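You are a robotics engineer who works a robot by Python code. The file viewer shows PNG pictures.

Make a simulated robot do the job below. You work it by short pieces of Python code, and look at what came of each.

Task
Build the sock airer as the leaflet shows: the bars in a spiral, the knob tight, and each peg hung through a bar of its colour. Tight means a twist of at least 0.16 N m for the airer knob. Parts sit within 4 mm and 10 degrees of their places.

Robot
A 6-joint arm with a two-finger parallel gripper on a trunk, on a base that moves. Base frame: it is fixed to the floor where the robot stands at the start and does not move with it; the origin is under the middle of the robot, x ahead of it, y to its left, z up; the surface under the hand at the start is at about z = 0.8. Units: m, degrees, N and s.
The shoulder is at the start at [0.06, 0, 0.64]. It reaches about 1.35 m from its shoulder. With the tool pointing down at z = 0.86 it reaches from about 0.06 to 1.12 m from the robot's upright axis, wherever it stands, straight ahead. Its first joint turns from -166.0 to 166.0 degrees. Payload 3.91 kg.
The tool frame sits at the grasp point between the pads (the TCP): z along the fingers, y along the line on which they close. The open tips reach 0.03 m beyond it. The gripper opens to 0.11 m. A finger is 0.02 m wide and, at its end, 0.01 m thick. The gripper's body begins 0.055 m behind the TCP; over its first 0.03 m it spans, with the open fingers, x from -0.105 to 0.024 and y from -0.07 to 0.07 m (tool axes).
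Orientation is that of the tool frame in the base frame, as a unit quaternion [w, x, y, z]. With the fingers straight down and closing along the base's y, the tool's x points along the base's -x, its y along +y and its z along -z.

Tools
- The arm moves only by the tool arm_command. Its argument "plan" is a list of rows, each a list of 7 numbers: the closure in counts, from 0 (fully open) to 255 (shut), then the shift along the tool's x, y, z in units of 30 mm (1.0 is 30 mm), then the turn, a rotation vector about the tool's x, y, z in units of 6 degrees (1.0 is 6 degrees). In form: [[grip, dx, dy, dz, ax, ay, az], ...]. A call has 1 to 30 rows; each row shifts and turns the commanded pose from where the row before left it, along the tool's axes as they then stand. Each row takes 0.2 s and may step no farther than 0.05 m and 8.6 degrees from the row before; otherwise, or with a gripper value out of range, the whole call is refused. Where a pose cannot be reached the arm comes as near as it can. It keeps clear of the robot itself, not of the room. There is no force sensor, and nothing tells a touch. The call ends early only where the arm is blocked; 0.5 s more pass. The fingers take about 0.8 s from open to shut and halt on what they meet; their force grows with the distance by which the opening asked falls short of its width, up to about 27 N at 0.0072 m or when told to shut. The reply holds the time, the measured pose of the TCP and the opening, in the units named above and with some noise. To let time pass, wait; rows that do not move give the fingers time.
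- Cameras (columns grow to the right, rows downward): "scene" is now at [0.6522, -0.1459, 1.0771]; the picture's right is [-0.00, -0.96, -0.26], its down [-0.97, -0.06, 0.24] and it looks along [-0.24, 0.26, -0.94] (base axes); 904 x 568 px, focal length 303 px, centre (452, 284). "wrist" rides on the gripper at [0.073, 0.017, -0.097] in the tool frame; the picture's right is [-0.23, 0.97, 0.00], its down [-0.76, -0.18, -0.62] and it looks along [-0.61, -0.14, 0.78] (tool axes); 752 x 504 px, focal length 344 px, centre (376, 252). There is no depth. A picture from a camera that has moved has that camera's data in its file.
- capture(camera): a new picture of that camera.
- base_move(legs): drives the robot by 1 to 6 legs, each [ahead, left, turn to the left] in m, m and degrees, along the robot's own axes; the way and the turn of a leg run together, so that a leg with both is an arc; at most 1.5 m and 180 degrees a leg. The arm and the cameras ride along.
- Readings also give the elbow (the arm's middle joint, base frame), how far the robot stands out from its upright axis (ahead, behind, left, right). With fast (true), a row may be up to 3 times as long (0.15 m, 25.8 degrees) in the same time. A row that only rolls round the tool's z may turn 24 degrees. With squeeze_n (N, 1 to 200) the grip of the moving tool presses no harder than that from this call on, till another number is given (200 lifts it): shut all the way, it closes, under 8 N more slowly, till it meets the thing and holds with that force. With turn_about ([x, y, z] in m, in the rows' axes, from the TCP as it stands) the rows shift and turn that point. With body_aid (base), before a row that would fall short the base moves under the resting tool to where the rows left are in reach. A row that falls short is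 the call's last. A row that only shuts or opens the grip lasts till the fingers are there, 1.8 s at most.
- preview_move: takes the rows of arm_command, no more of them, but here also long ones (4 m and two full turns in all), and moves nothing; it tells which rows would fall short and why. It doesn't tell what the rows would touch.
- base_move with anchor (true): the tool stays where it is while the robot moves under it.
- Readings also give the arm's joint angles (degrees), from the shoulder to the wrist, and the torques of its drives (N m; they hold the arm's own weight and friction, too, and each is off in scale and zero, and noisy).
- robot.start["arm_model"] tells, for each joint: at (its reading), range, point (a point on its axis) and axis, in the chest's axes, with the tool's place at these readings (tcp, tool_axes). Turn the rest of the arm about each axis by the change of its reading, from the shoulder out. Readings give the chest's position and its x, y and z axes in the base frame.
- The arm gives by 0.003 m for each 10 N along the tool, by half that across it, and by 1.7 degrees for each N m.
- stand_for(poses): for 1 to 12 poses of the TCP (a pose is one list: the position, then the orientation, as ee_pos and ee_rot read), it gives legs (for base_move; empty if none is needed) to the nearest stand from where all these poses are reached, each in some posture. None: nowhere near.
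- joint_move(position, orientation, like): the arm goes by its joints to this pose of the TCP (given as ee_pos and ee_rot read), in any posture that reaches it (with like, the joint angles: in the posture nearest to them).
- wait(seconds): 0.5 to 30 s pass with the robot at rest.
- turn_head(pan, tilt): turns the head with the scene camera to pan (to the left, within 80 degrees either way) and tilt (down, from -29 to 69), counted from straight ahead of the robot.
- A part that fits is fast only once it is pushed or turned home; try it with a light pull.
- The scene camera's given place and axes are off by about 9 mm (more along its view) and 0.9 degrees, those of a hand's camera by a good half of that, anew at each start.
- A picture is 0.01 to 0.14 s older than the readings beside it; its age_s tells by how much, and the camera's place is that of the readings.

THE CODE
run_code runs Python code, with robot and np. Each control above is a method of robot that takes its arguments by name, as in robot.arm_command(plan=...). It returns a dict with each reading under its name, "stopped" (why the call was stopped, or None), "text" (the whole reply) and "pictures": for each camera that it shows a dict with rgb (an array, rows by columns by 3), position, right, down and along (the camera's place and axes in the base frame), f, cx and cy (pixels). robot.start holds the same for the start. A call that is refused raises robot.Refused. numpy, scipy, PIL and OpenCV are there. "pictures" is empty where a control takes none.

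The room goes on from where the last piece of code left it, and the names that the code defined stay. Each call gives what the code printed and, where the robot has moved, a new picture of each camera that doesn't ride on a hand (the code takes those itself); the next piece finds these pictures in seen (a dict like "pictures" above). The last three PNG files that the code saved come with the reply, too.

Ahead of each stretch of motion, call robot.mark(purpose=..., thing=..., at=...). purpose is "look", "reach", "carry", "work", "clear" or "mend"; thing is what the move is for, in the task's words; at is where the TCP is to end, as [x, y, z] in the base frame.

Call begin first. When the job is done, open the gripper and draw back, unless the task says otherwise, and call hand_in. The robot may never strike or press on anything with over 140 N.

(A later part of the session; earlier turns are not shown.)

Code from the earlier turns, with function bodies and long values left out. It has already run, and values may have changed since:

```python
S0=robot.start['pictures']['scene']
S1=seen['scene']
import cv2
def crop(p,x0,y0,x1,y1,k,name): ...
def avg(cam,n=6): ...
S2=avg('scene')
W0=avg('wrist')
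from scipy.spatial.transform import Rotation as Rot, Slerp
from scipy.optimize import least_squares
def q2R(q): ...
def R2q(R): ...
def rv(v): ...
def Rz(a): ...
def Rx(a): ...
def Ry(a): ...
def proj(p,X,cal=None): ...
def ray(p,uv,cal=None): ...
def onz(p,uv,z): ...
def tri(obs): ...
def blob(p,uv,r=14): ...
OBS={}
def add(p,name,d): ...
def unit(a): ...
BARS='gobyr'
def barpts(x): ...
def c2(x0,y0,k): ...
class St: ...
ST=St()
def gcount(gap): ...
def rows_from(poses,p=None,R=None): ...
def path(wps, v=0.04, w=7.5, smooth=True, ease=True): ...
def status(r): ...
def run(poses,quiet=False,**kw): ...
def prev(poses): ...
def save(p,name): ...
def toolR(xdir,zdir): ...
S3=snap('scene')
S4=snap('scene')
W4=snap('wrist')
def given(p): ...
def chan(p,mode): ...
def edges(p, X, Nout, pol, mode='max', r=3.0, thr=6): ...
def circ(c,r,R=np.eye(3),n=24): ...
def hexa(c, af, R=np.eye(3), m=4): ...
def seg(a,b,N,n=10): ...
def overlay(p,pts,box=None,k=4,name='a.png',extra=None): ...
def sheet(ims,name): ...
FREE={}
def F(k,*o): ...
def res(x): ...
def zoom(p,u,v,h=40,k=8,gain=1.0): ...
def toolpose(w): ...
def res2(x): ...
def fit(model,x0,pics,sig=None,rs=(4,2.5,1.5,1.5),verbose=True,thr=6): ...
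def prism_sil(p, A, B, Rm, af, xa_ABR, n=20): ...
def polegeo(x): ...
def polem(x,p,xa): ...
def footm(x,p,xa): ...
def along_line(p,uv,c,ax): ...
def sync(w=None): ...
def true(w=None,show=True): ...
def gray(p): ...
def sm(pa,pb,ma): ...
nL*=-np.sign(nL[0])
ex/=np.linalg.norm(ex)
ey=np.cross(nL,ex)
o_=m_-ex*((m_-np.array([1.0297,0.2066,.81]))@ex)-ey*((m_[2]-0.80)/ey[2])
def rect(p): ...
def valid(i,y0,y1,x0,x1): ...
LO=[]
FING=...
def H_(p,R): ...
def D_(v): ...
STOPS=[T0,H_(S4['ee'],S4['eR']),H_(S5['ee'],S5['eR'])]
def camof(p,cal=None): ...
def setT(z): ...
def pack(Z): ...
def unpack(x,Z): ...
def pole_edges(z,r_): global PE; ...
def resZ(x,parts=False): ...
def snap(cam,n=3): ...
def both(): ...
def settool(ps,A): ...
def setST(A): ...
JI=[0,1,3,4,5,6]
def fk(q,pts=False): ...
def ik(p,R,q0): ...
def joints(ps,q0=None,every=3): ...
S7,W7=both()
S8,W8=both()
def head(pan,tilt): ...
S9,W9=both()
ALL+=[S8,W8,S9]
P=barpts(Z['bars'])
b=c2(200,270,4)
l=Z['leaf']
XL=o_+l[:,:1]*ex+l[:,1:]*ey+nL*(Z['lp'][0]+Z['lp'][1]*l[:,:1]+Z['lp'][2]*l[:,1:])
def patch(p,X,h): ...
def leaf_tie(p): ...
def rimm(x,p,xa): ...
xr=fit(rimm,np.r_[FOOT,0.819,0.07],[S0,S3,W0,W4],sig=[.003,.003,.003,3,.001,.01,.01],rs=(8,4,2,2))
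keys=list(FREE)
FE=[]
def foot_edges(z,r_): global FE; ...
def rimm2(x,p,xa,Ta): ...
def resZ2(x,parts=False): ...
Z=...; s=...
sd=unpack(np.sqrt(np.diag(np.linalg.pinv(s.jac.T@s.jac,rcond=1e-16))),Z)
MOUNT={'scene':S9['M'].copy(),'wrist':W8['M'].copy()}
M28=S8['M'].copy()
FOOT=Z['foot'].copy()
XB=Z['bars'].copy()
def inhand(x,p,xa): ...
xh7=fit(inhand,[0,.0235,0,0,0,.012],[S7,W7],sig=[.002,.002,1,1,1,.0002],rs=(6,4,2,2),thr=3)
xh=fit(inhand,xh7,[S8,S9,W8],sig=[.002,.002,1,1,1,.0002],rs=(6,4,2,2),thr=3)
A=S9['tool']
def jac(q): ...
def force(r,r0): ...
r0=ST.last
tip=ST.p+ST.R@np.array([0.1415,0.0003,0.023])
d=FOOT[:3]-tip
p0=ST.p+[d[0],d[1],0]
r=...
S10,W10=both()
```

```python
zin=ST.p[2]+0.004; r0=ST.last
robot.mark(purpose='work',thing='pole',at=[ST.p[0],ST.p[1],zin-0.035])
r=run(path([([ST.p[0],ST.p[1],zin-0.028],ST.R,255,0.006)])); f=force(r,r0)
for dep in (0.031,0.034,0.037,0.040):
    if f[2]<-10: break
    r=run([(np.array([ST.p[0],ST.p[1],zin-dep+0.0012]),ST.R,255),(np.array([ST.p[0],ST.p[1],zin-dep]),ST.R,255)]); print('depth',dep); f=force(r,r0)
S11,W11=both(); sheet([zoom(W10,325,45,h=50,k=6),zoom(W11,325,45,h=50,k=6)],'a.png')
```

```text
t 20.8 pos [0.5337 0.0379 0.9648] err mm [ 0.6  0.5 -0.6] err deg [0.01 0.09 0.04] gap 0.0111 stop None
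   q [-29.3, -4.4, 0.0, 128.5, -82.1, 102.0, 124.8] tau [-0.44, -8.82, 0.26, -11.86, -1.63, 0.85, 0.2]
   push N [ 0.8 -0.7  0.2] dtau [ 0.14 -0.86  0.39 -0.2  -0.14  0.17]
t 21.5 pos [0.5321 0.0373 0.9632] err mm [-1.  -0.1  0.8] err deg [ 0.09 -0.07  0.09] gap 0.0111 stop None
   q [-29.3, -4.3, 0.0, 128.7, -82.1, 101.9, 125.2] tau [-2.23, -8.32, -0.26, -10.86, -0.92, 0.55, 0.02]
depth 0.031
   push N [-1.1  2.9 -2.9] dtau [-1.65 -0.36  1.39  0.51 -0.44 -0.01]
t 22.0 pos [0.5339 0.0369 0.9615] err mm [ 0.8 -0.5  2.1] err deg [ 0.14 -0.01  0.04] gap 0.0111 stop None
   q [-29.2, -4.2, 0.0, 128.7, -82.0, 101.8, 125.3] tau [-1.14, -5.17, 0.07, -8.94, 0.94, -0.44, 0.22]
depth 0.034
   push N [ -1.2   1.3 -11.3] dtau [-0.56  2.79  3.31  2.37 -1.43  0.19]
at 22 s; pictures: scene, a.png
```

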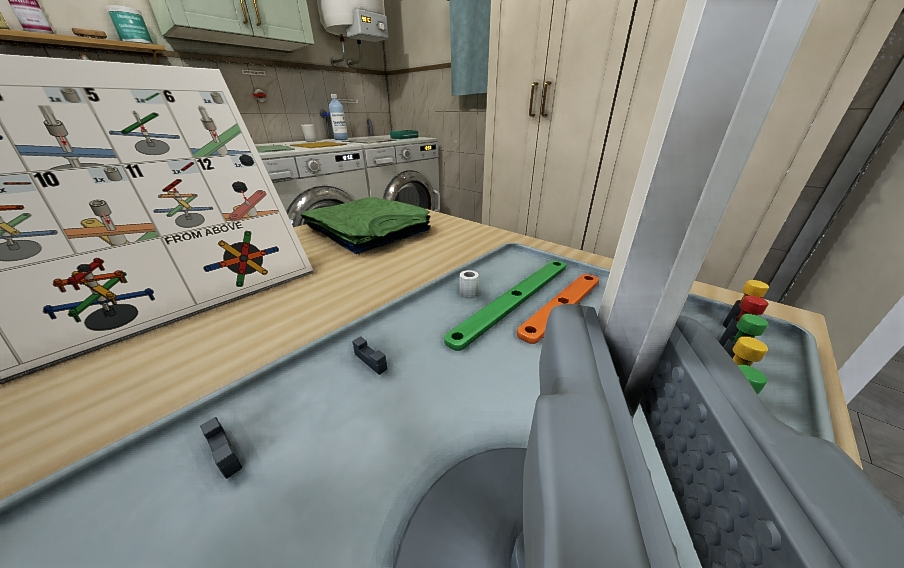

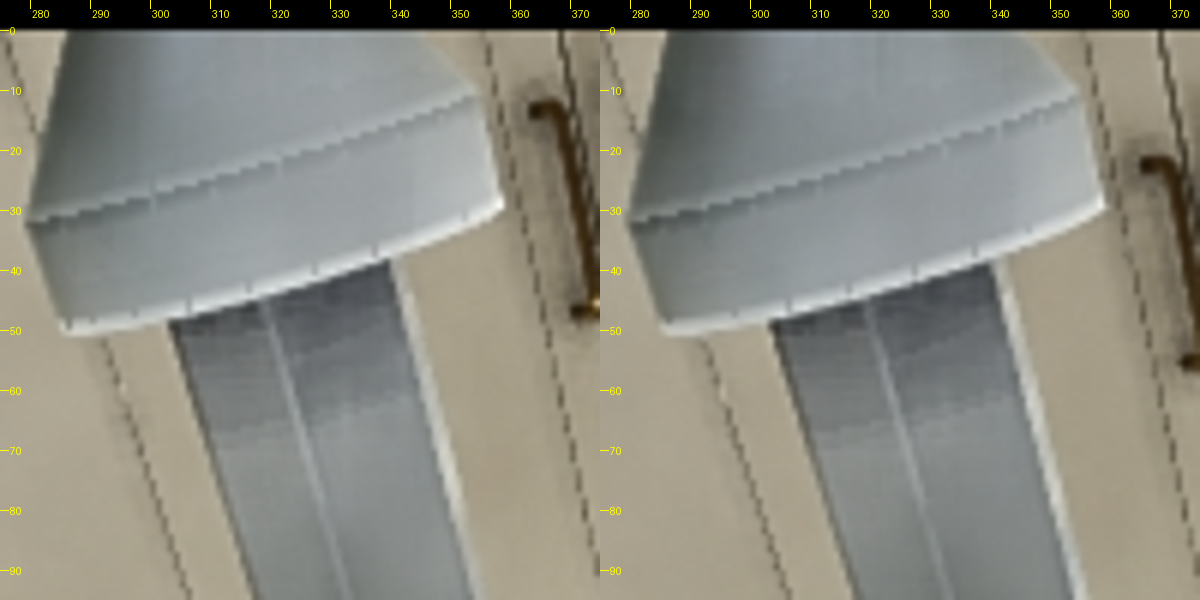

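```python
r=run([(np.array([ST.p[0],ST.p[1],zin-d_]),ST.R,255) for d_ in (0.036,0.038)]); f=force(r,r0)
S12,W12=both(); sheet([zoom(W11,325,45,h=50,k=6),zoom(W12,325,45,h=50,k=6)],'a.png')
P=barpts(XB)
for p in (S10,S11,S12):
    o={k:blob(p,proj(p,P[k]))[0] for k in ('gL','oL')}
    print({k:(v.round(2)) for k,v in o.items()},[ (onz(p,v,XB[0])-P[k]).round(4) for k,v in o.items()], p['ee'])
```

```text
t 22.6 pos [0.534  0.0369 0.961 ] err mm [ 0.9 -0.5  5.6] err deg [-0.56 -0.39  0.09] gap 0.0111 stop None
   q [-29.2, -4.0, 0.0, 128.9, -82.6, 102.2, 125.7] tau [-0.44, -1.03, 0.14, -4.64, 5.03, -3.12, 0.16]
   push N [ -1.1   0.3 -30.3] dtau [ 0.14  6.93  7.61  6.46 -4.11  0.13]
{'gL': array([457.37, 355.84]), 'oL': array([527.57, 349.19])} [array([-0.0013,  0.0003,  0.    ]), array([-0.0011,  0.0004,  0.    ])] [0.5321 0.0371 0.9888]
{'gL': array([457.37, 336.21]), 'oL': array([530.58, 329.74])} [array([-0.0002,  0.0021,  0.    ]), array([0.0004, 0.0024, 0.    ])] [0.5339 0.0369 0.9615]
{'gL': array([457.26, 339.59]), 'oL': array([530.72, 333.32])} [array([0.0001, 0.0026, 0.    ]), array([0.0005, 0.0031, 0.    ])] [0.534  0.0369 0.961 ]
at 23 s; pictures: scene, a.png
```

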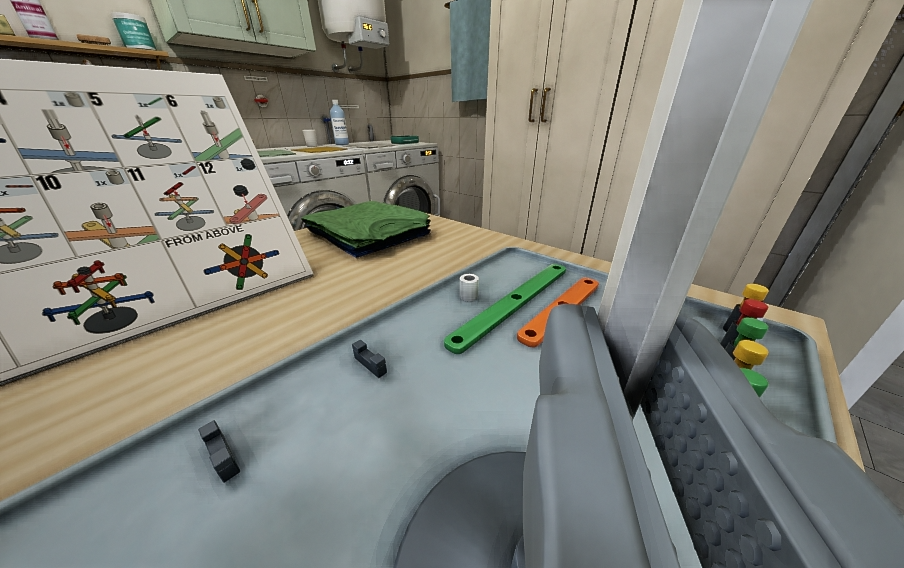

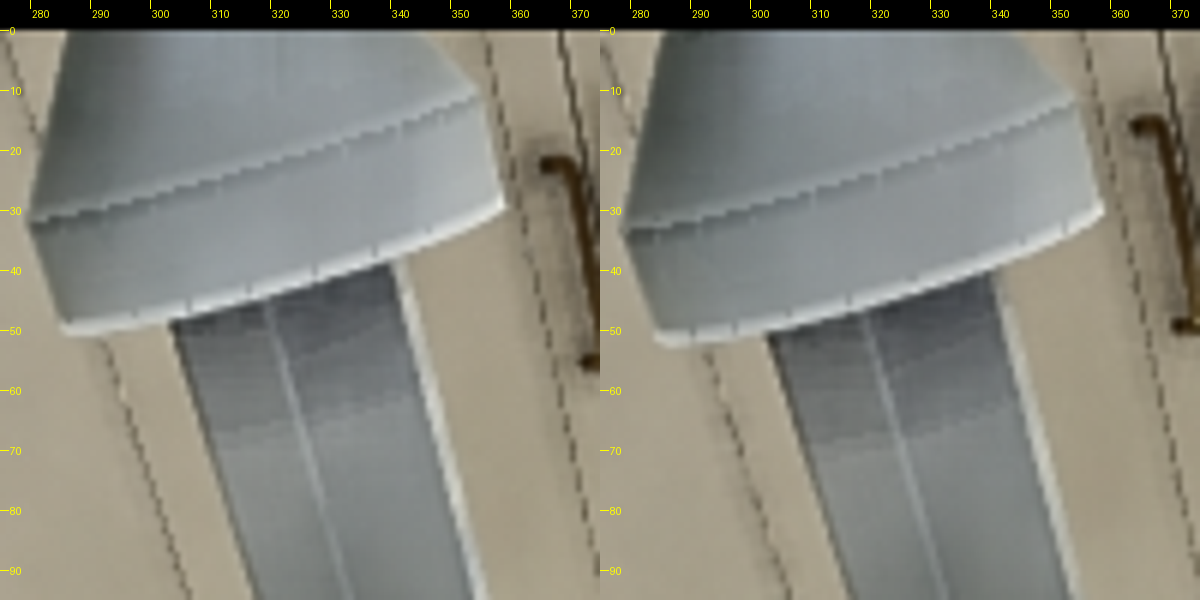

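```python
ZT=0.8065
def annm(x,p,xa):
    return [(*circ(x[:3],x[3],n=20),1,'mean'),(*circ(x[:3],x[4],n=20),-1,'mean')]
x_=fit(annm,[0.6865,-0.2303,0.8344,0.0075,0.012],[S0,S1,S2,W0,W4,S8,S9],sig=[.003,.003,.003,.002,.002]); SP={'s0':x_.copy()}
for k,uv,pics in (('s1',(85,14),[S0,S1,S2]),('s2',(148.5,154.5),[S0,S1,S2,S3]),('s3',(103,282.5),[S0,S1,S3])):
    SP[k]=fit(annm,np.r_[onz(S0,uv,x_[2]),x_[3:]],pics,sig=[.005,.005,.003,.0003,.0003])
c_=c2(60,0,4)
print('rails',[ (onz(S0,c_(*uv),0.818)-barpts(XB)['bC'])@np.array([unit(75),unit(-15)]).T for uv in ((274,268),(470,312),(330,1152),(490,1218))])
print('knob',tri([(S0,c_(560,114)),(W0,c2(120,0,3)(1762,735))]))
def boxpts(lo,hi,st=0.006):
    ax=[np.linspace(a,b,max(2,int(np.ceil((b-a)/st))+1)) for a,b in zip(lo,hi)]
    g=np.stack(np.meshgrid(*ax,indexing='ij'),-1).reshape(-1,3); m=((np.isclose(g,lo))|(np.isclose(g,hi))).any(1); return g[m]
def sph(c,r,n=300):
    i=np.arange(n)+.5; z=1-2*i/n; t=i*2.39996; return np.array(c)+r*np.stack([np.sqrt(1-z*z)*np.cos(t),np.sqrt(1-z*z)*np.sin(t),z],1)
def handpts(gap,pan=0,tilt=29):
    H={}
    f=np.vstack([boxpts([-.01,0,.01],[.01,.011,.03],.004),boxpts([-.011,0,-.055],[.011,.018,.01],.005)]); f=f+[0,gap/2,0]
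    H['fing']=np.vstack([f,f*[1,-1,1]])
    H['body']=np.vstack([boxpts([-.024,-.058,-.085],[.024,.058,-.055]),boxpts([-.035,-.06,-.14],[.035,.06,-.088]),boxpts([-.05,-.05,-.26],[.05,.05,-.14],.012)])
    H['wcam']=np.vstack([sph([.082,.019,-.106],.033),boxpts([.024,-.02,-.125],[.07,.03,-.088])])
    Rh=Rx(-pan)@Ry(tilt); H['head']=np.vstack([boxpts([-.045,-.05,0.0],[.025,.05,.085])@Rh.T+[-.088,0,-.13],sph([-.088,0,-.13],.035)])
    return H
def d_cyl(X,c,r,z0,z1):
    a=np.hypot(X[:,0]-c[0],X[:,1]-c[1])-r; b=np.maximum(z0-X[:,2],X[:,2]-z1)
    return np.hypot(np.maximum(a,0),np.maximum(b,0))+np.minimum(np.maximum(a,b),0)
def d_box(X,c,h,yaw):
    q=np.abs((X-c)@Rz(yaw))-h; return np.linalg.norm(np.maximum(q,0),axis=1)+np.minimum(q.max(1),0)
WORLD={}
def cyl(c,r,z0,z1): c=np.array(c[:2]); return lambda X:d_cyl(X,c,r,z0,z1)
def box(c,h,yaw): c=np.array(c); h=np.array(h); return lambda X:d_box(X,c,h,yaw)
WORLD['tray']=lambda X:X[:,2]-ZT
WORLD['pole']=cyl(FOOT,.007,.82,1.0565); WORLD['foot']=cyl(FOOT,.07,.8,.818); WORLD['boss']=cyl(FOOT,.013,.8,.892)
for k,v in SP.items(): WORLD[k]=cyl(v,.012,.8,v[2])
WORLD['knob']=cyl([.818,.178],.017,.8,.83)
for i,b in enumerate(BARS):
    cx,cy,a,h=XB[2+4*i:6+4*i]; z=XB[0] if b in 'go' else XB[1]; WORLD['bar'+b]=box([cx,cy,z-.004],[h+.012,.013,.004],a)
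WORLD['pegs']=box([.455,-.23,.84],[.095,.04,.027],75)
def clear(ps,skip=(),held=None,sub=2,lim=0.02,pan=0,tilt=29):
    best={}; pr=(ST.p,ST.R,ST.g)
    for i,cur in enumerate(ps):
        sl=Slerp([0,1],Rot.from_matrix([pr[1],cur[1]]))
        for t in np.linspace(0,1,sub+1)[1:]:
            p=pr[0]*(1-t)+cur[0]*t; R=sl(t).as_matrix(); gap=max(0.1102*(1-cur[2]/255),(held[1] if held else 0))
            H=handpts(gap,pan,tilt)
            if held: H['held']=held[0]
            for hn,X in H.items():
                X=X@R.T+p
                for k,f in WORLD.items():
                    if k in skip or (hn,k) in skip: continue
                    d=f(X).min()
                    if d<lim and d<best.get((hn,k),(9,))[0]: best[(hn,k)]=(round(float(d),4),i)
        pr=cur
    print('clear',len(ps),'rows',best); return best
```

```text
x [0.68667, -0.23068, 0.83391, 0.0072, 0.0119] 
  sd [4e-05, 6e-05, 9e-05, 3e-05, 4e-05] 
  n,mad [(40, 0.21), (40, 0.2), (39, 0.22), (40, 0.19), (40, 0.62), (40, 0.14), (40, 0.17)]
  x [0.84446, 0.31562, 0.83477, 0.00698, 0.01186] 
  sd [0.00032, 0.00087, 0.00048, 7e-05, 9e-05] 
  n,mad [(36, 0.15), (40, 0.13), (40, 0.14)]
  x [0.7088, 0.27016, 0.83423, 0.00704, 0.0121] 
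  sd [8e-05, 0.00053, 0.00033, 6e-05, 7e-05] 
  n,mad [(40, 0.16), (40, 0.17), (40, 0.16), (39, 0.19)]
  x [0.55769, 0.40983, 0.83464, 0.00692, 0.01196] 
  sd [0.00023, 0.00116, 0.00053, 7e-05, 0.0001] 
  n,mad [(39, 0.15), (40, 0.14), (40, 0.13)]
rails [array([0.0345, 0.1297]), array([-0.0361,  0.1298]), array([ 0.035 , -0.1302]), array([-0.0358, -0.1296])]
knob (array([0.8159, 0.1779, 0.8248]), [np.float64(0.9), np.float64(0.6)])
at 23 s; pictures: none, as the robot has not moved
```

```python
ZT=0.806
P=barpts(XB)
def down(psi): return toolR(unit(psi),[0,0,-1])
Rb=down(75.1); gb=P['bC']-0.036*unit(75.1)+[0,0,-0.0065+0.030]
p1=np.array([ST.p[0],ST.p[1],zin-0.0305]); R1=ST.R.copy()
robot.mark(purpose='clear',thing='pole',at=list(p1-R1[:,2]*0.06))
r=run([(p1+[0,0,-0.003],R1,255),(p1,R1,255)],quiet=True)
r=run([(p1,R1,gcount(0.045))])
S13,W13=both()
sl=Slerp([0,1],Rot.from_matrix([R1,Rb]))
ps=path([(p1-R1[:,2]*0.055,R1,ST.g,0.025),(p1-R1[:,2]*0.11+[0.03,0.01,0],sl(.2).as_matrix(),ST.g),(gb+[-0.02,-0.01,0.085],sl(.85).as_matrix(),ST.g),(gb+[0,0,0.05],Rb,ST.g,0.025)])
clear(ps,pan=12,lim=0.03); joints(ps);
```

```text
t 23.8 pos [0.5345 0.0382 0.9609] err mm [ 1.4  0.8 -2. ] err deg [-0.05  0.14 -0.03] gap 0.0449 stop None
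   q [-29.2, -4.1, 0.0, 128.7, -82.1, 102.0, 125.2] tau [-0.64, -8.9, 0.36, -12.01, -1.53, 0.71, 0.15]
clear 17 rows {('fing', 'pole'): (0.0153, 0)}
min [-38.  -4.   0.  98. -82.  73. 125.] max [-24.   7.   0. 129.  -0. 107. 132.] end [-24.   7.   0. 101.  -0.  73. 129.] maxstep [3. 1. 0. 4. 7. 4. 1.]
at 24 s; pictures: scene
```

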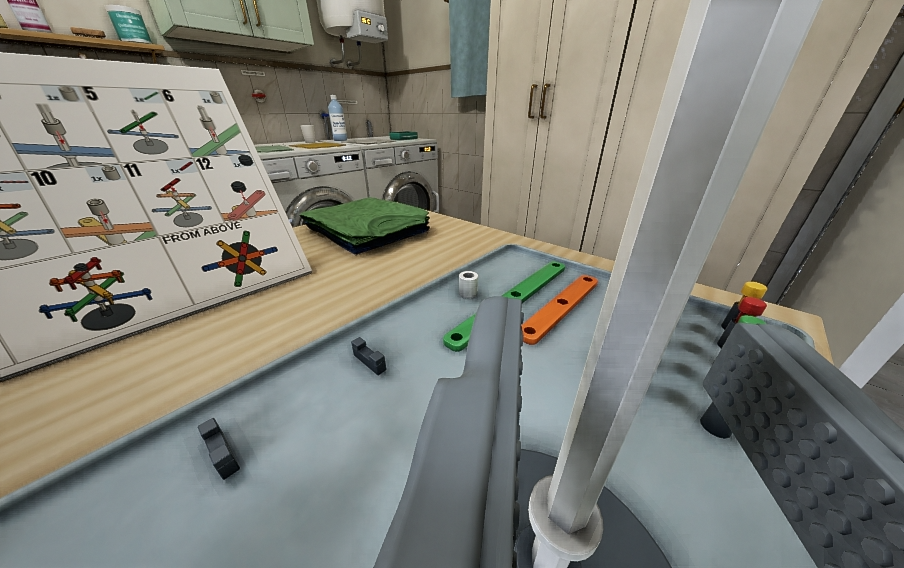

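```python
robot.mark(purpose='reach',thing='blue bar',at=list(gb))
r=run(ps)
S14,W14=both()
head(0,29)
S15,W15=both()
save(S14,'a.png'); save(W15,'b.png')
```

```text
t 27.7 pos [0.6588 0.2626 0.8995] err mm [ 1.  -0.2 -0. ] err deg [ 0.07 -0.09 -0.05] gap 0.0449 stop None
   q [-23.7, 6.5, 0.0, 100.6, 0.0, 72.6, 128.7] tau [0.37, -19.19, 0.67, -13.98, -0.09, -0.02, 0.09]
t 28.9 pos [0.6588 0.2626 0.8993] err mm [ 1.  -0.2 -0.2] err deg [ 0.07 -0.09 -0.05] gap 0.0449 stop None
   q [-23.7, 6.4, 0.0, 100.6, 0.0, 72.5, 128.7] tau [-0.57, -18.24, -0.2, -12.73, -0.06, -0.04, 0.07]
[0.0, 29.0]
wrist given change [ 0.     -0.0002 -0.0001]
[[ 0.0112  0.878   0.4785 -0.0533]
 [-0.9999  0.0055  0.0134  0.0061]
 [ 0.0091 -0.4786  0.878  -0.0316]
 [ 0.      0.      0.      1.    ]]
at 29 s; pictures: scene, a.png, b.png
```

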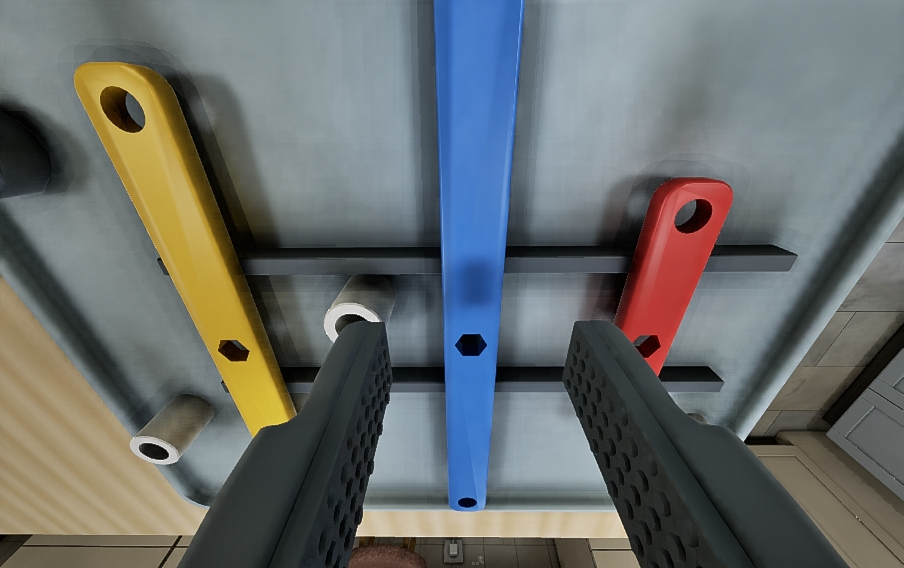

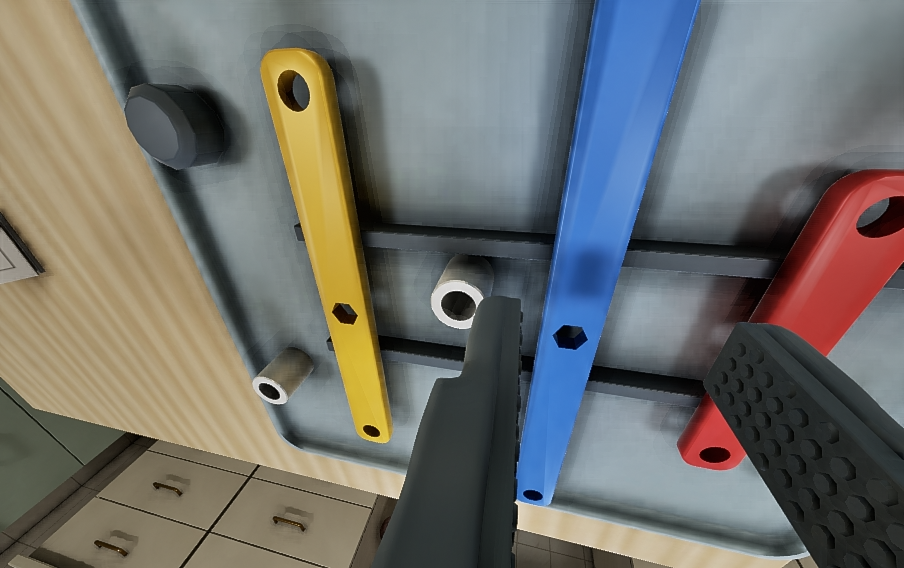

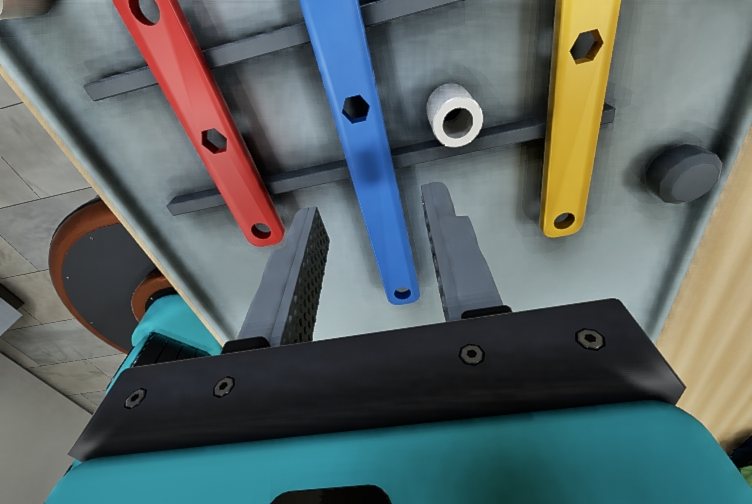

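```python
STOPS.append(H_(S14['ee'],S14['eR']))
for p in (S14,S15,W15): p['stop']=4
S14['Mn']=S9['Mn']; W15['Mn']=W0['Mn']; S15['Mn']=S9['Mn']@np.linalg.inv(H_(*given(S14)))@H_(*given(S15))
ALL+=[S14,S15,W15]; Z['st']=np.vstack([Z['st'],np.zeros(6)]); setT(Z)
Z['hole']=np.array([0.0126,0.0055]); Z['sp']=np.array([SP[k][:2] for k in ('s0','s1','s2','s3')]); Z['spd']=np.array([0.834,0.0072,0.012])
def holegeo(z,key):
    if key[0]=='s':
        c=np.r_[z['sp'][int(key[1])],z['spd'][0]]; return (*circ(c,z['spd'][1],n=20),1,'mean') if key[2]=='i' else (*circ(c,z['spd'][2],n=20),-1,'mean')
    i=BARS.index(key[0]); c=barpts(z['bars'])[key]
    if key[1]=='C': return (*hexa(c,z['hole'][0],Rz(z['bars'][4+4*i])),1,'sat')
    return (*circ(c,z['hole'][1],n=20),1,'sat')
VIS={}
for k,o in OBS.items():
    for p,uv in o: VIS.setdefault(p['id'],[]).append(k)
VIS[S14['id']]=['yR','yC','yL','bC','bL','rL','rR','s1i','s1o','s2i']; VIS[S15['id']]=['yR','yC','bC','bL','rR','s1i','s1o']; VIS[W15['id']]=['yR','yC','bC','bR','rC','rR','rL','s2i','s2o']
for p in (S0,S1,S2): VIS[p['id']]+=['s0i','s0o','s1i','s1o','s2i','s2o']
for p in (S0,S1,S3): VIS[p['id']]+=['s3i','s3o']
for p in (W0,W4,S8,S9): VIS[p['id']]+=['s0i','s0o']
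HE=[]
def hole_edges(z,r_):
    global HE; HE=[]
    for p in ALL:
        for k in VIS.get(p['id'],[]):
            X,T,N,pol,mode=holegeo(z,k); m,n,ok,g=edges(p,(X,T),N,pol,mode,r_ if p['stop']==4 else 1.5,5)
            HE.append((p,k,m,n,ok&(g>0.4*np.median(g))))
FING+=[(S15,W15,.0449,-1,1,(385.3,322.2)),(S15,W15,.0449,-1,-1,(574.8,321.0)),(S15,W15,.0449,1,-1,(563.0,380.5))]
OBS_old=OBS; FREE_sp=FREE.pop('sp0'); keys=list(FREE); Z['free']=np.array([tri(FREE[k])[0] for k in keys])
def resZ3(x,parts=False):
    R=resZ2(x,True); z=unpack(x,Z); del R['bars']; G={}
    for k in set(h[1] for h in HE): G[k]=holegeo(z,k)[0]
    R['holes']=np.concatenate([(((proj(p,G[k])-m)*n).sum(1))[ok]/0.6 for p,k,m,n,ok in HE])
    return R if parts else np.concatenate(list(R.values()))
sheet([zoom(S15,385,345,gain=2),zoom(S15,575,350,gain=2)],'b.png')
import time; t0=time.time()
for it,r_ in enumerate((7,3,1.5)):
    hole_edges(Z,r_)
    s=least_squares(resZ3,pack(Z),loss='soft_l1' if it==0 else 'cauchy',x_scale='jac',max_nfev=8); Z=unpack(s.x,Z); setT(Z)
    print({k:np.sqrt(np.mean(v**2)).round(2).item() for k,v in resZ3(s.x,True).items() if len(v)},time.time()-t0)
sd=unpack(np.sqrt(np.diag(np.linalg.pinv(s.jac.T@s.jac,rcond=1e-16))),Z)
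for k in ('st','ds','dw','cs','cw','bars','fing','gap','pole','foot','hole','sp','spd'): print(k,Z[k].round(5).tolist(),'\n   sd',sd[k].ravel()[:6])
print(resZ3(s.x,True)['fing'].round(1))
sheet([overlay(p,[holegeo(Z,k)[0] for k in VIS[p['id']]],box=b_,k=k_,name=None) for p,b_,k_ in ((S15,(60,50,760,520),1.4),(W15,(100,0,640,320),1.8))],'a.png')
```

```text
Traceback (most recent call last):
  File "code36", line 38, in <module>
    s=least_squares(resZ3,pack(Z),loss='soft_l1' if it==0 else 'cauchy',x_scale='jac',max_nfev=8); Z=unpack(s.x,Z); setT(Z)
  File "code36", line 30, in resZ3
    R=resZ2(x,True); z=unpack(x,Z); del R['bars']; G={}
  File "code29", line 19, in resZ2
    R=resZ(x,True); z=unpack(x,Z)
  File "code22", line 62, in resZ
    A=p['tool']; rr.append((proj(p,A[:3,3]+A[:3,:3]@[sx*w,sy*((gap+z['gap'][p['stop']])/2+e),zt])-uv)/(0.7 if p['cam']=='wrist' else 1.2))
                                                                   ~~~~~~~~^^^^^^^^^^^
IndexError: index 4 is out of bounds for axis 0 with size 3
at 29 s; pictures: b.png
```

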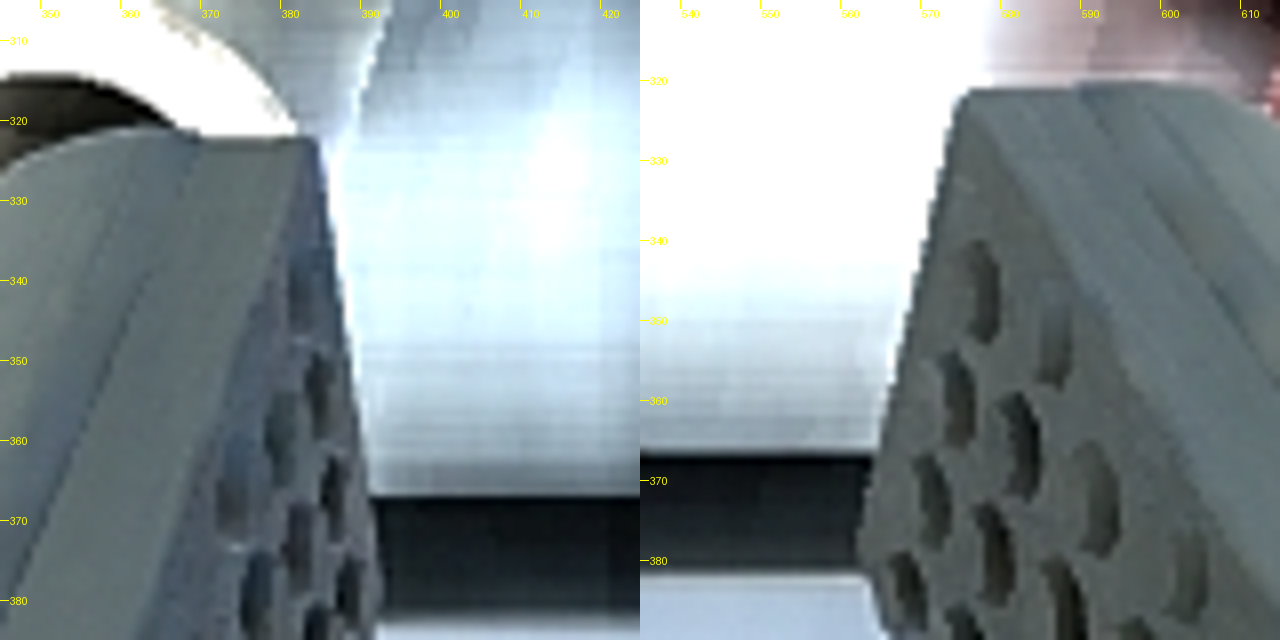

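```python
Z['gap']=np.zeros(5)
FING[-3:]=[(S15,W15,.0449,-1,1,(384.6,322.3)),(S15,W15,.0449,-1,-1,(574.8,321.0)),(S15,W15,.0449,1,-1,(562.0,380.0))]
t0=time.time()
for it,r_ in enumerate((7,3,1.5)):
    hole_edges(Z,r_)
    s=least_squares(resZ3,pack(Z),loss='soft_l1' if it==0 else 'cauchy',x_scale='jac',max_nfev=8); Z=unpack(s.x,Z); setT(Z)
    print({k:np.sqrt(np.mean(v**2)).round(2).item() for k,v in resZ3(s.x,True).items() if len(v)},time.time()-t0)
sd=unpack(np.sqrt(np.diag(np.linalg.pinv(s.jac.T@s.jac,rcond=1e-16))),Z)
for k in ('st','ds','dw','cs','cw','bars','fing','gap','pole','foot','hole','sp','spd'): print(k,Z[k].round(5).tolist(),'\n   sd',sd[k].ravel()[:6])
print(resZ3(s.x,True)['fing'].round(1))
sheet([overlay(p,[holegeo(Z,k)[0] for k in VIS[p['id']]],box=b_,k=k_,name=None) for p,b_,k_ in ((S15,(60,50,760,520),1.4),(W15,(100,0,640,320),1.8))],'a.png')
```

```text
{'free': 0.87, 'leaf': 0.52, 'fing': 1.22, 'pole': 0.33, 'prior': 0.64, 'foot': 0.5, 'fp': 0.08, 'holes': 0.77} 59.45084309577942
{'free': 0.93, 'leaf': 1.11, 'fing': 1.32, 'pole': 0.32, 'prior': 0.65, 'foot': 0.44, 'fp': 0.08, 'holes': 0.63} 118.68023777008057
{'free': 0.93, 'leaf': 1.09, 'fing': 1.31, 'pole': 0.32, 'prior': 0.65, 'foot': 0.45, 'fp': 0.08, 'holes': 0.57} 177.0218780040741
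st [[-0.00054, 0.00049, -0.00015, 0.00432, -0.08339, -0.01298], [0.00019, -8e-05, 0.00151, 0.02072, 0.14048, 0.04084], [-0.00038, -0.00041, -0.00016, -0.14183, 0.03575, -0.01119], [-0.00115, -0.00017, 0.0002, 0.09998, 0.02211, 0.01066], [-9e-05, -3e-05, 0.00015, -0.00978, -0.04156, -0.00731]] 
   sd [0.0007 0.0008 0.0007 0.07   0.0836 0.0638]
ds [0.00203, -0.00041, -0.00104, -0.04034, 0.09441, -0.00597] 
   sd [0.0003 0.0003 0.0007 0.0683 0.1126 0.0831]
dw [0.00045, 0.00031, 0.00011, 0.05545, 0.00539, -0.02803] 
   sd [0.0019 0.0016 0.0017 0.2005 0.1782 0.1926]
cs [-0.00617, 0.00491, -0.00065, 0.71889, -0.62201, 0.30814] 
   sd [0.0003 0.0002 0.0003 0.0896 0.019  0.0082]
cw [0.00063, -0.00465, -0.01142, 0.02415, -0.05073, -0.21877] 
   sd [0.0016 0.0019 0.0019 0.1875 0.1943 0.2157]
bars [0.81387, 0.82626, 0.62803, -0.24644, 75.03052, 0.11222, 0.57264, -0.25523, 74.23964, 0.07615, 0.66694, 0.2961, 75.06236, 0.13054, 0.77095, 0.27146, 75.0575, 0.0943, 0.59369, 0.31659, 74.92671, 0.05809] 
   sd [0.0009 0.0009 0.0007 0.0009 0.1012 0.0003]
fing [0.00958, 0.03021, 0.00113] 
   sd [0.0001 0.0006 0.0002]
gap [8e-05, -1e-05, 8e-05, 0.0, -0.0001] 
   sd [0.0003 0.0003 0.0003 0.0003 0.0003]
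pole [0.72988, 0.82466, 75.03984, 0.051, -0.09502, 0.01196] 
   sd [0.0007 0.0009 0.101  0.1174 0.7579 0.0001]
foot [0.53918, 0.01405, 0.85181, 14.72628, 0.01229, 0.81587, 0.07002] 
   sd [0.0006 0.0006 0.0008 1.6574 0.0001 0.0009]
hole [0.01206, 0.00576] 
   sd [0.0001 0.    ]
sp [[0.68653, -0.23077], [0.84455, 0.31591], [0.70872, 0.26944], [0.55775, 0.40903]] 
   sd [0.0007 0.0009 0.0009 0.001  0.0007 0.0009]
spd [0.83414, 0.00717, 0.01195] 
   sd [0.0008 0.     0.0001]
[ 0.4 -0.1  0.1 -0.  -0.5 -0.2 -0.  -0.  -0.7  0.4 -1.2  0.2 -4.3  1.1 -3.8 -0.1 -1.6  0.2  0.1  0.2 -0.6  0.7 -0.9  0.2 -1.2  2.1 -2.  -0.1 -0.3  0.3 -1.1
  0.1 -0.2 -1.7  0.2 -1.1  0.2 -2.8]
at 29 s; pictures: a.png
```

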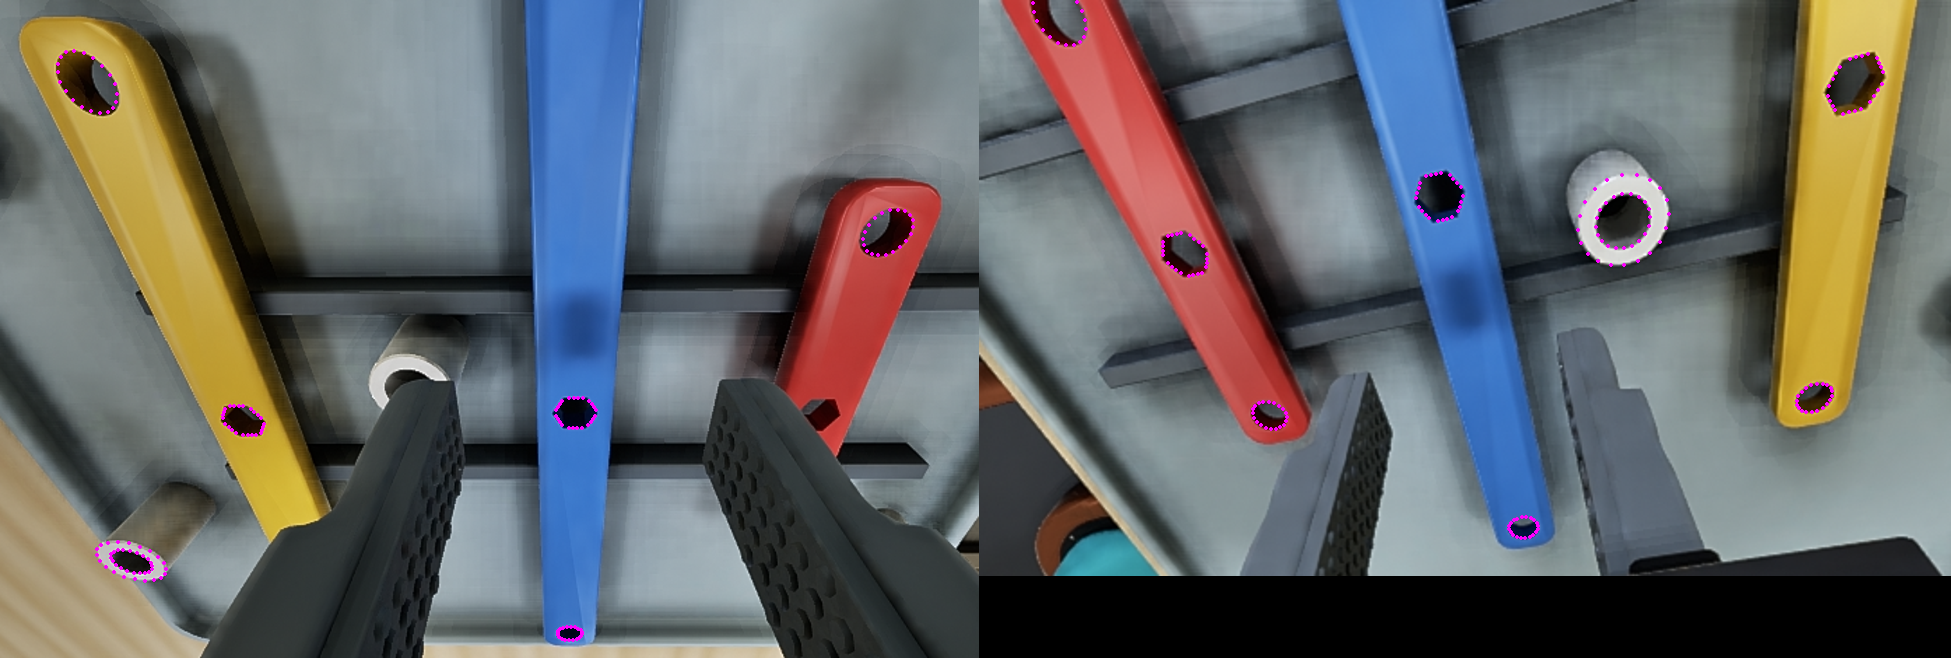

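```python
XB=Z['bars'].copy(); FOOT=Z['foot'].copy(); MOUNT={'scene':S15['M'].copy(),'wrist':W15['M'].copy()}; print(MOUNT)
P=barpts(XB)
for p,k in ((S15,'bC'),(W15,'bC'),(W15,'yC'),(S14,'bC')):
    for mode in ('sat','max'):
        m=lambda x,p,xa:[(*hexa([x[0],x[1],XB[1]],x[2],Rz(x[3]),m=6),1,mode)]
        x=fit(m,[*P[k][:2],.0124,75],[p],sig=[.002,.002,.001,5],rs=(2,1.5),verbose=False); print(p['cam'],k,mode,((x[:2]-P[k][:2])*1000).round(2),x[2:].round(5))
sheet([zoom(S15,471,345,h=24,k=12),zoom(W15,356,108,h=24,k=12),zoom(S15,122,108,h=36,k=8)],'a.png')
# thickness from the lower rim seen through the end holes
for p,k in ((S15,'yR'),(S15,'rR')):
    for t in (.006,.008,.010): print(k,t,proj(p,P[k]+[0,0,-t]+0.00576*unit(-15)*(1 if k=='yR' else -1)).round(1))
```

```text
{'scene': array([[ 0.0102,  0.878 ,  0.4785, -0.0533],
       [-0.9999,  0.0047,  0.0127,  0.0058],
       [ 0.0089, -0.4786,  0.878 , -0.0313],
       [ 0.    ,  0.    ,  0.    ,  1.    ]]), 'wrist': array([[-0.2232, -0.7645, -0.6048,  0.0812],
       [ 0.9748, -0.172 , -0.1423,  0.0209],
       [ 0.0047, -0.6213,  0.7836, -0.1032],
       [ 0.    ,  0.    ,  0.    ,  1.    ]])}
scene bC sat [ 0.02 -0.  ] [ 0.0121 74.9676]
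scene bC max [ 0.02 -0.01] [ 0.0124 74.9603]
wrist bC sat [-0.04  0.01] [ 0.0121 74.9655]
wrist bC max [0.01 0.04] [ 0.0123 74.7695]
wrist yC sat [-0.14 -0.01] [ 0.0122 75.1255]
wrist yC max [-0.14 -0.  ] [ 0.0123 74.8795]
scene bC sat [ 0.1  -0.04] [ 0.0122 75.7113]
scene bC max [ 0.14 -0.03] [ 0.0124 75.2822]
yR 0.006 [122.9 110.1]
yR 0.008 [128.8 110.2]
yR 0.01 [134.5 110.4]
rR 0.006 [698.7 211.7]
rR 0.008 [694.9 210.2]
rR 0.01 [691.2 208.8]
at 29 s; pictures: a.png
```

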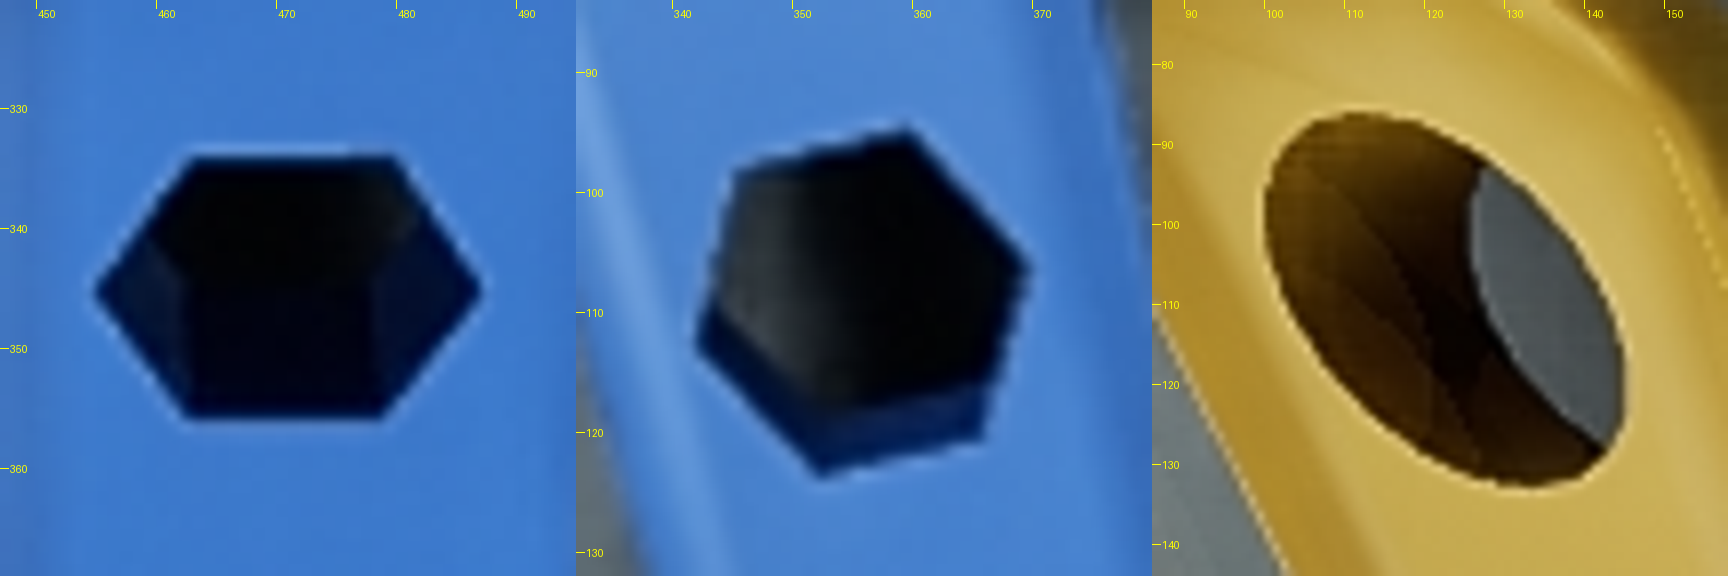

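```python
setST(S15['tool'])
ab=XB[4+4*BARS.index('b')]; Rb=down(ab); gb=P['bC']-0.036*unit(ab)+[0,0,-0.0068+0.030]
robot.mark(purpose='reach',thing='blue bar',at=list(gb))
r=run(path([(gb+[0,0,0.012],Rb,gcount(0.038),0.02),(gb,Rb,gcount(0.038),0.01)]))
S16,W16=both()
def barm(h,ends=(-1,1),cams=('scene','wrist')):
    # bar in the tool frame: x = hex centre (3), rotation (3, deg); top face toward -z
    def m(x,p,xa):
        A=p['tool']@H_(x[:3],rv(x[3:6])); R=A[:3,:3]; c=A[:3,3]
        out=[(*hexa(c,0.0124,R,m=6),1,'max')]
        for e in ends: out.append((*circ(c+R[:,0]*h*e,0.0058,R,n=24),1,'sat'))
        return out
    return m
hb=XB[5+4*BARS.index('b')]
xb=fit(barm(hb),[0.036,0,0.0232,0,0,0],[S16,W16],sig=[.003,.003,.003,.3,1,1],rs=(6,3,2,1.5))
sheet([overlay(p,[e[0] for e in barm(hb)(xb,p,xb)],box=(300,0,620,p['rgb'].shape[0]),k=2,name=None) for p in (S16,W16)],'a.png')
```

```text
ST shift mm [ 0.9 -0.3 -0.2] deg [ 0.03 -0.09 -0.05]
t 30.8 pos [0.6565 0.2634 0.8504] err mm [-1.2  2.1  0.9] err deg [ 0.07 -0.09 -0.02] gap 0.0373 stop None
   q [-23.8, 7.6, 0.0, 104.6, 0.0, 67.5, 128.8] tau [-0.4, -18.8, -0.06, -13.5, -0.12, -0.17, 0.11]
  x [0.03509, 0.00123, 0.02362, -0.03292, 0.18842, -0.08845] 
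  sd [4e-05, 4e-05, 3e-05, 0.25869, 0.2356, 0.66036] 
  n,mad [(36, 0.09), (36, 0.26)]
at 31 s; pictures: scene, a.png
```

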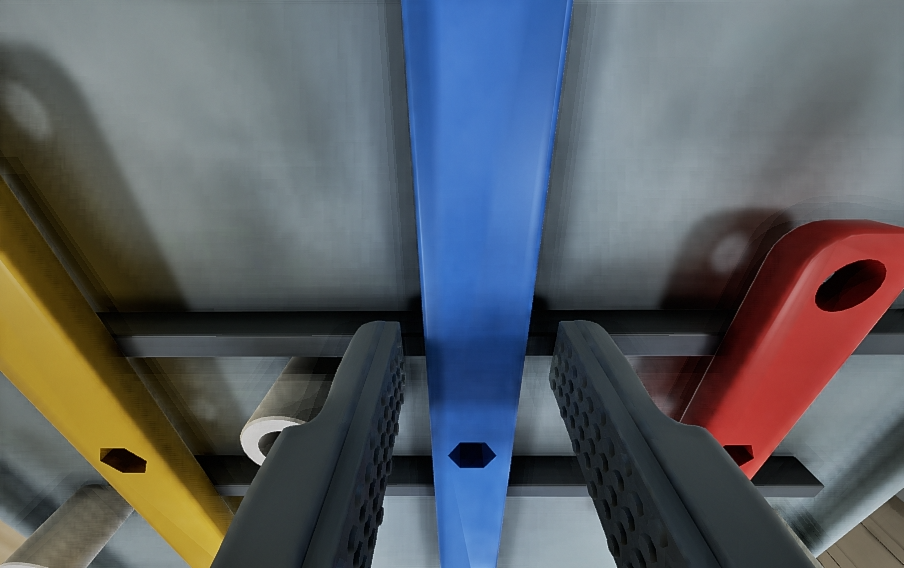

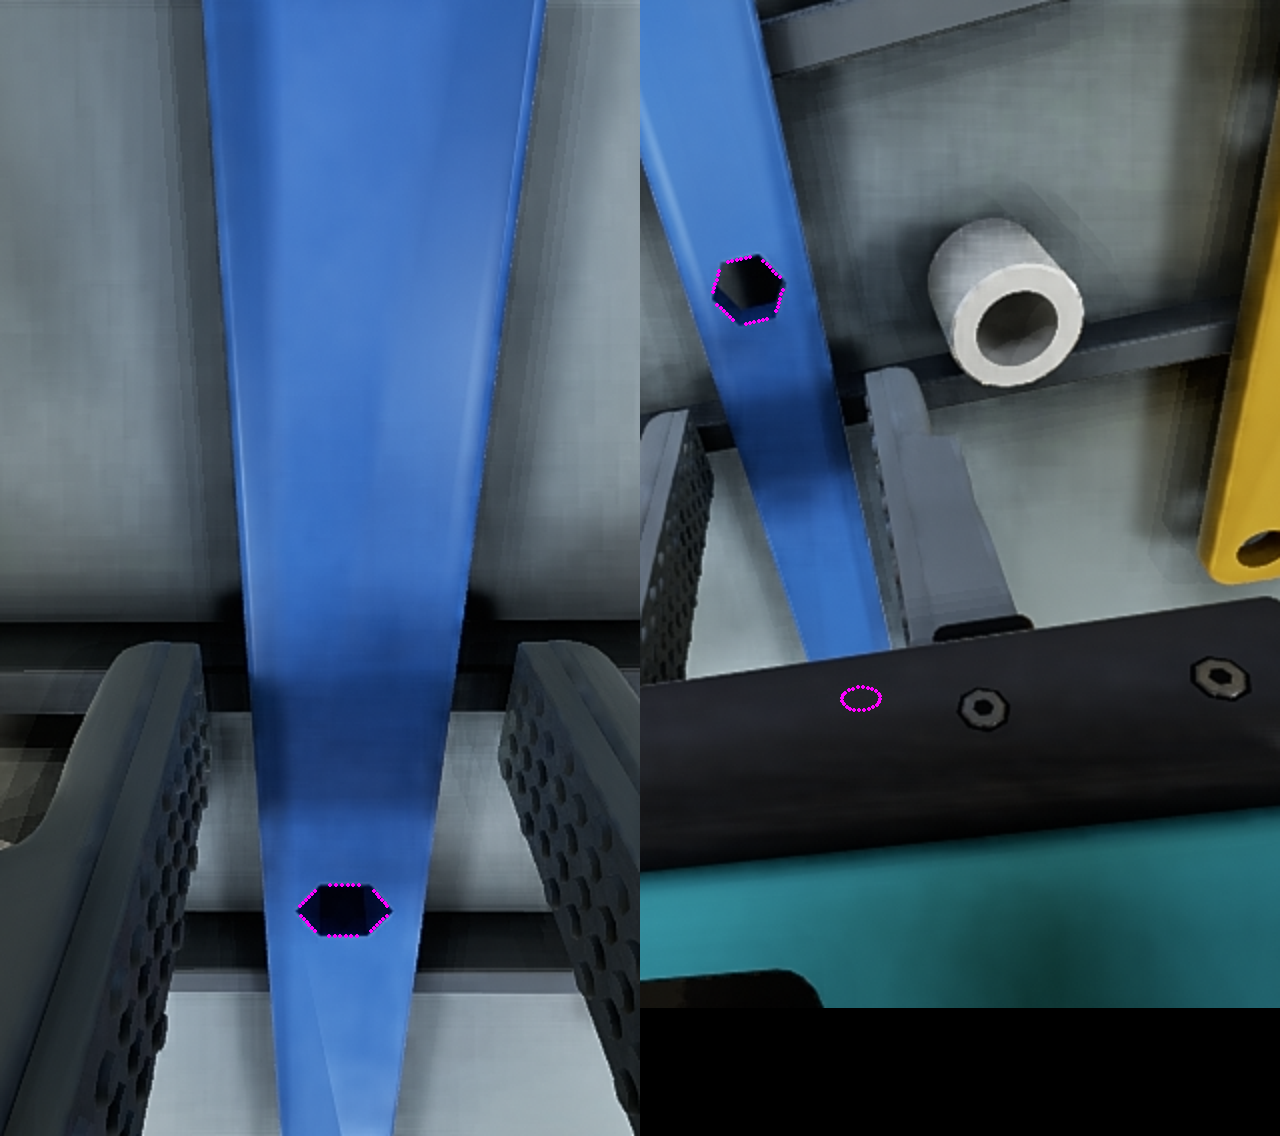

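```python
ST.p=ST.p+ST.R@np.array([0.0009,0,0])*0
r=run([(ST.p,ST.R,255)])
TOP=np.r_[FOOT[:2],1.0565]
Rp=down(75.0); look=TOP-Rp@np.array([-0.015,-0.045,0.055])
robot.mark(purpose='carry',thing='blue bar',at=list(TOP-Rp@np.array([0.035,0,-0.078])))
ps=path([(ST.p+[0,0,0.025],ST.R,255,0.015),(np.r_[ST.p[:2]*0.72+look[:2]*0.28,1.06],Rp,255),(np.r_[ST.p[:2]*0.4+look[:2]*0.6,look[2]],Rp,255),(look,Rp,255,0.03)])
HB=(boxpts([0.035-0.143,-.012,.0236],[0.035+0.143,.012,.0316]),0.023)
clear(ps,skip=('barb',),held=HB,lim=0.03)
r=run(ps)
S17,W17=both(); save(W17,'a.png')
```

```text
t 31.4 pos [0.6572 0.2608 0.85  ] err mm [-0.5 -0.5  0.5] err deg [-0.07  0.09 -0.02] gap 0.0229 stop None
   q [-23.7, 7.6, 0.0, 104.6, 0.0, 67.6, 128.8] tau [-0.65, -19.04, -0.18, -12.79, -0.03, -0.08, 0.18]
clear 14 rows {('fing', 'tray'): (0.0168, 0), ('fing', 's2'): (0.0122, 0), ('held', 'tray'): (0.0152, 0), ('held', 's2'): (0.0232, 1), ('fing', 'pole'): (0.0297, 13)}
t 35.6 pos [0.5878 0.0152 1.1104] err mm [ 1.3 -1.7 -1.1] err deg [-0.07  0.09  0.05] gap 0.0229 stop None
   q [-1.8, -6.2, 0.0, 92.3, 0.0, 93.8, 106.8] tau [-0.82, -9.22, 0.45, -13.31, -0.01, -0.14, 0.17]
at 36 s; pictures: scene, a.png
```

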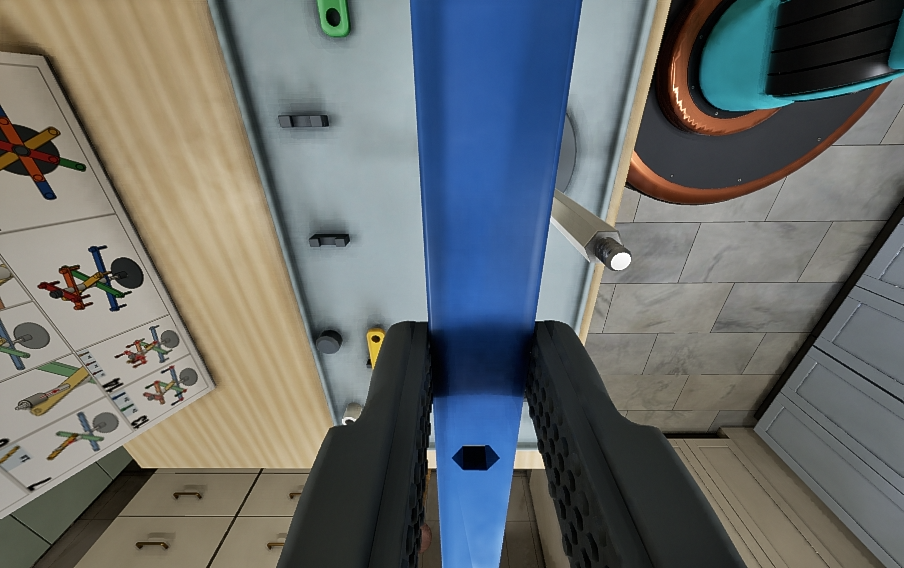

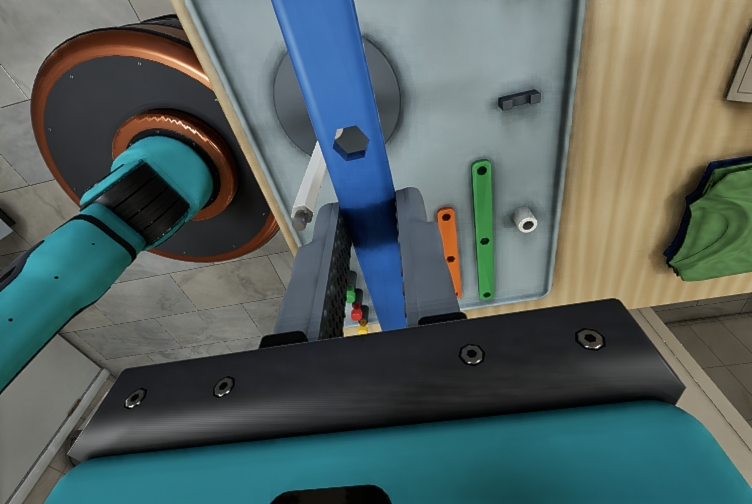

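```python
def barm2(h,wd=None,xs=(-0.085,-0.022),xw=(0.02,0.075)):
    def m(x,p,xa):
        A=p['tool']@H_(x[:3],rv(x[3:6])); R=A[:3,:3]; c=A[:3,3]
        out=[(*hexa(c,0.0124,R,m=6),1,'max')]
        s0,s1=xs if p['cam']=='scene' else xw
        for sg in (1,-1):
            o=c+R[:,1]*sg*x[6]+R[:,2]*0.0015
            out.append((*seg(o+R[:,0]*(s0-xa[0]),o+R[:,0]*(s1-xa[0]),R[:,1]*sg,20),-1,'sat'))
        return out
    return m
xb16=fit(barm2(hb),np.r_[xb,.012],[S16,W16],sig=[.003,.003,.003,.3,2,1,.001],rs=(6,3,2,1.5))
xb17=fit(barm2(hb),np.r_[0.035,0,.0236,0,0,0,xb16[6]],[S17,W17],sig=[.003,.003,.003,.5,3,1,.0001],rs=(8,4,2,1.5))
sheet([overlay(p,[e[0] for e in barm2(hb)(xb17,p,xb17)],box=b_,k=2,name=None) for p,b_ in ((S17,(380,0,660,500)),(W17,(240,0,460,260)))],'b.png')
sheet([zoom(S17,608,250,h=30,k=12),zoom(W17,303,215,h=20,k=18)],'a.png')
```

```text
x [0.0351, 0.00132, 0.02363, -0.14226, 0.22668, 0.1227, 0.01213] 
  sd [3e-05, 2e-05, 3e-05, 0.31689, 0.07349, 0.01758, 2e-05] 
  n,mad [(64, 0.22), (76, 0.14)]
  x [0.03602, 0.00029, 0.02351, -0.01643, 0.23854, 0.23663, 0.01212] 
  sd [5e-05, 3e-05, 4e-05, 0.44682, 0.08578, 0.02122, 3e-05] 
  n,mad [(64, 0.36), (73, 0.18)]
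at 36 s; pictures: b.png, a.png
```

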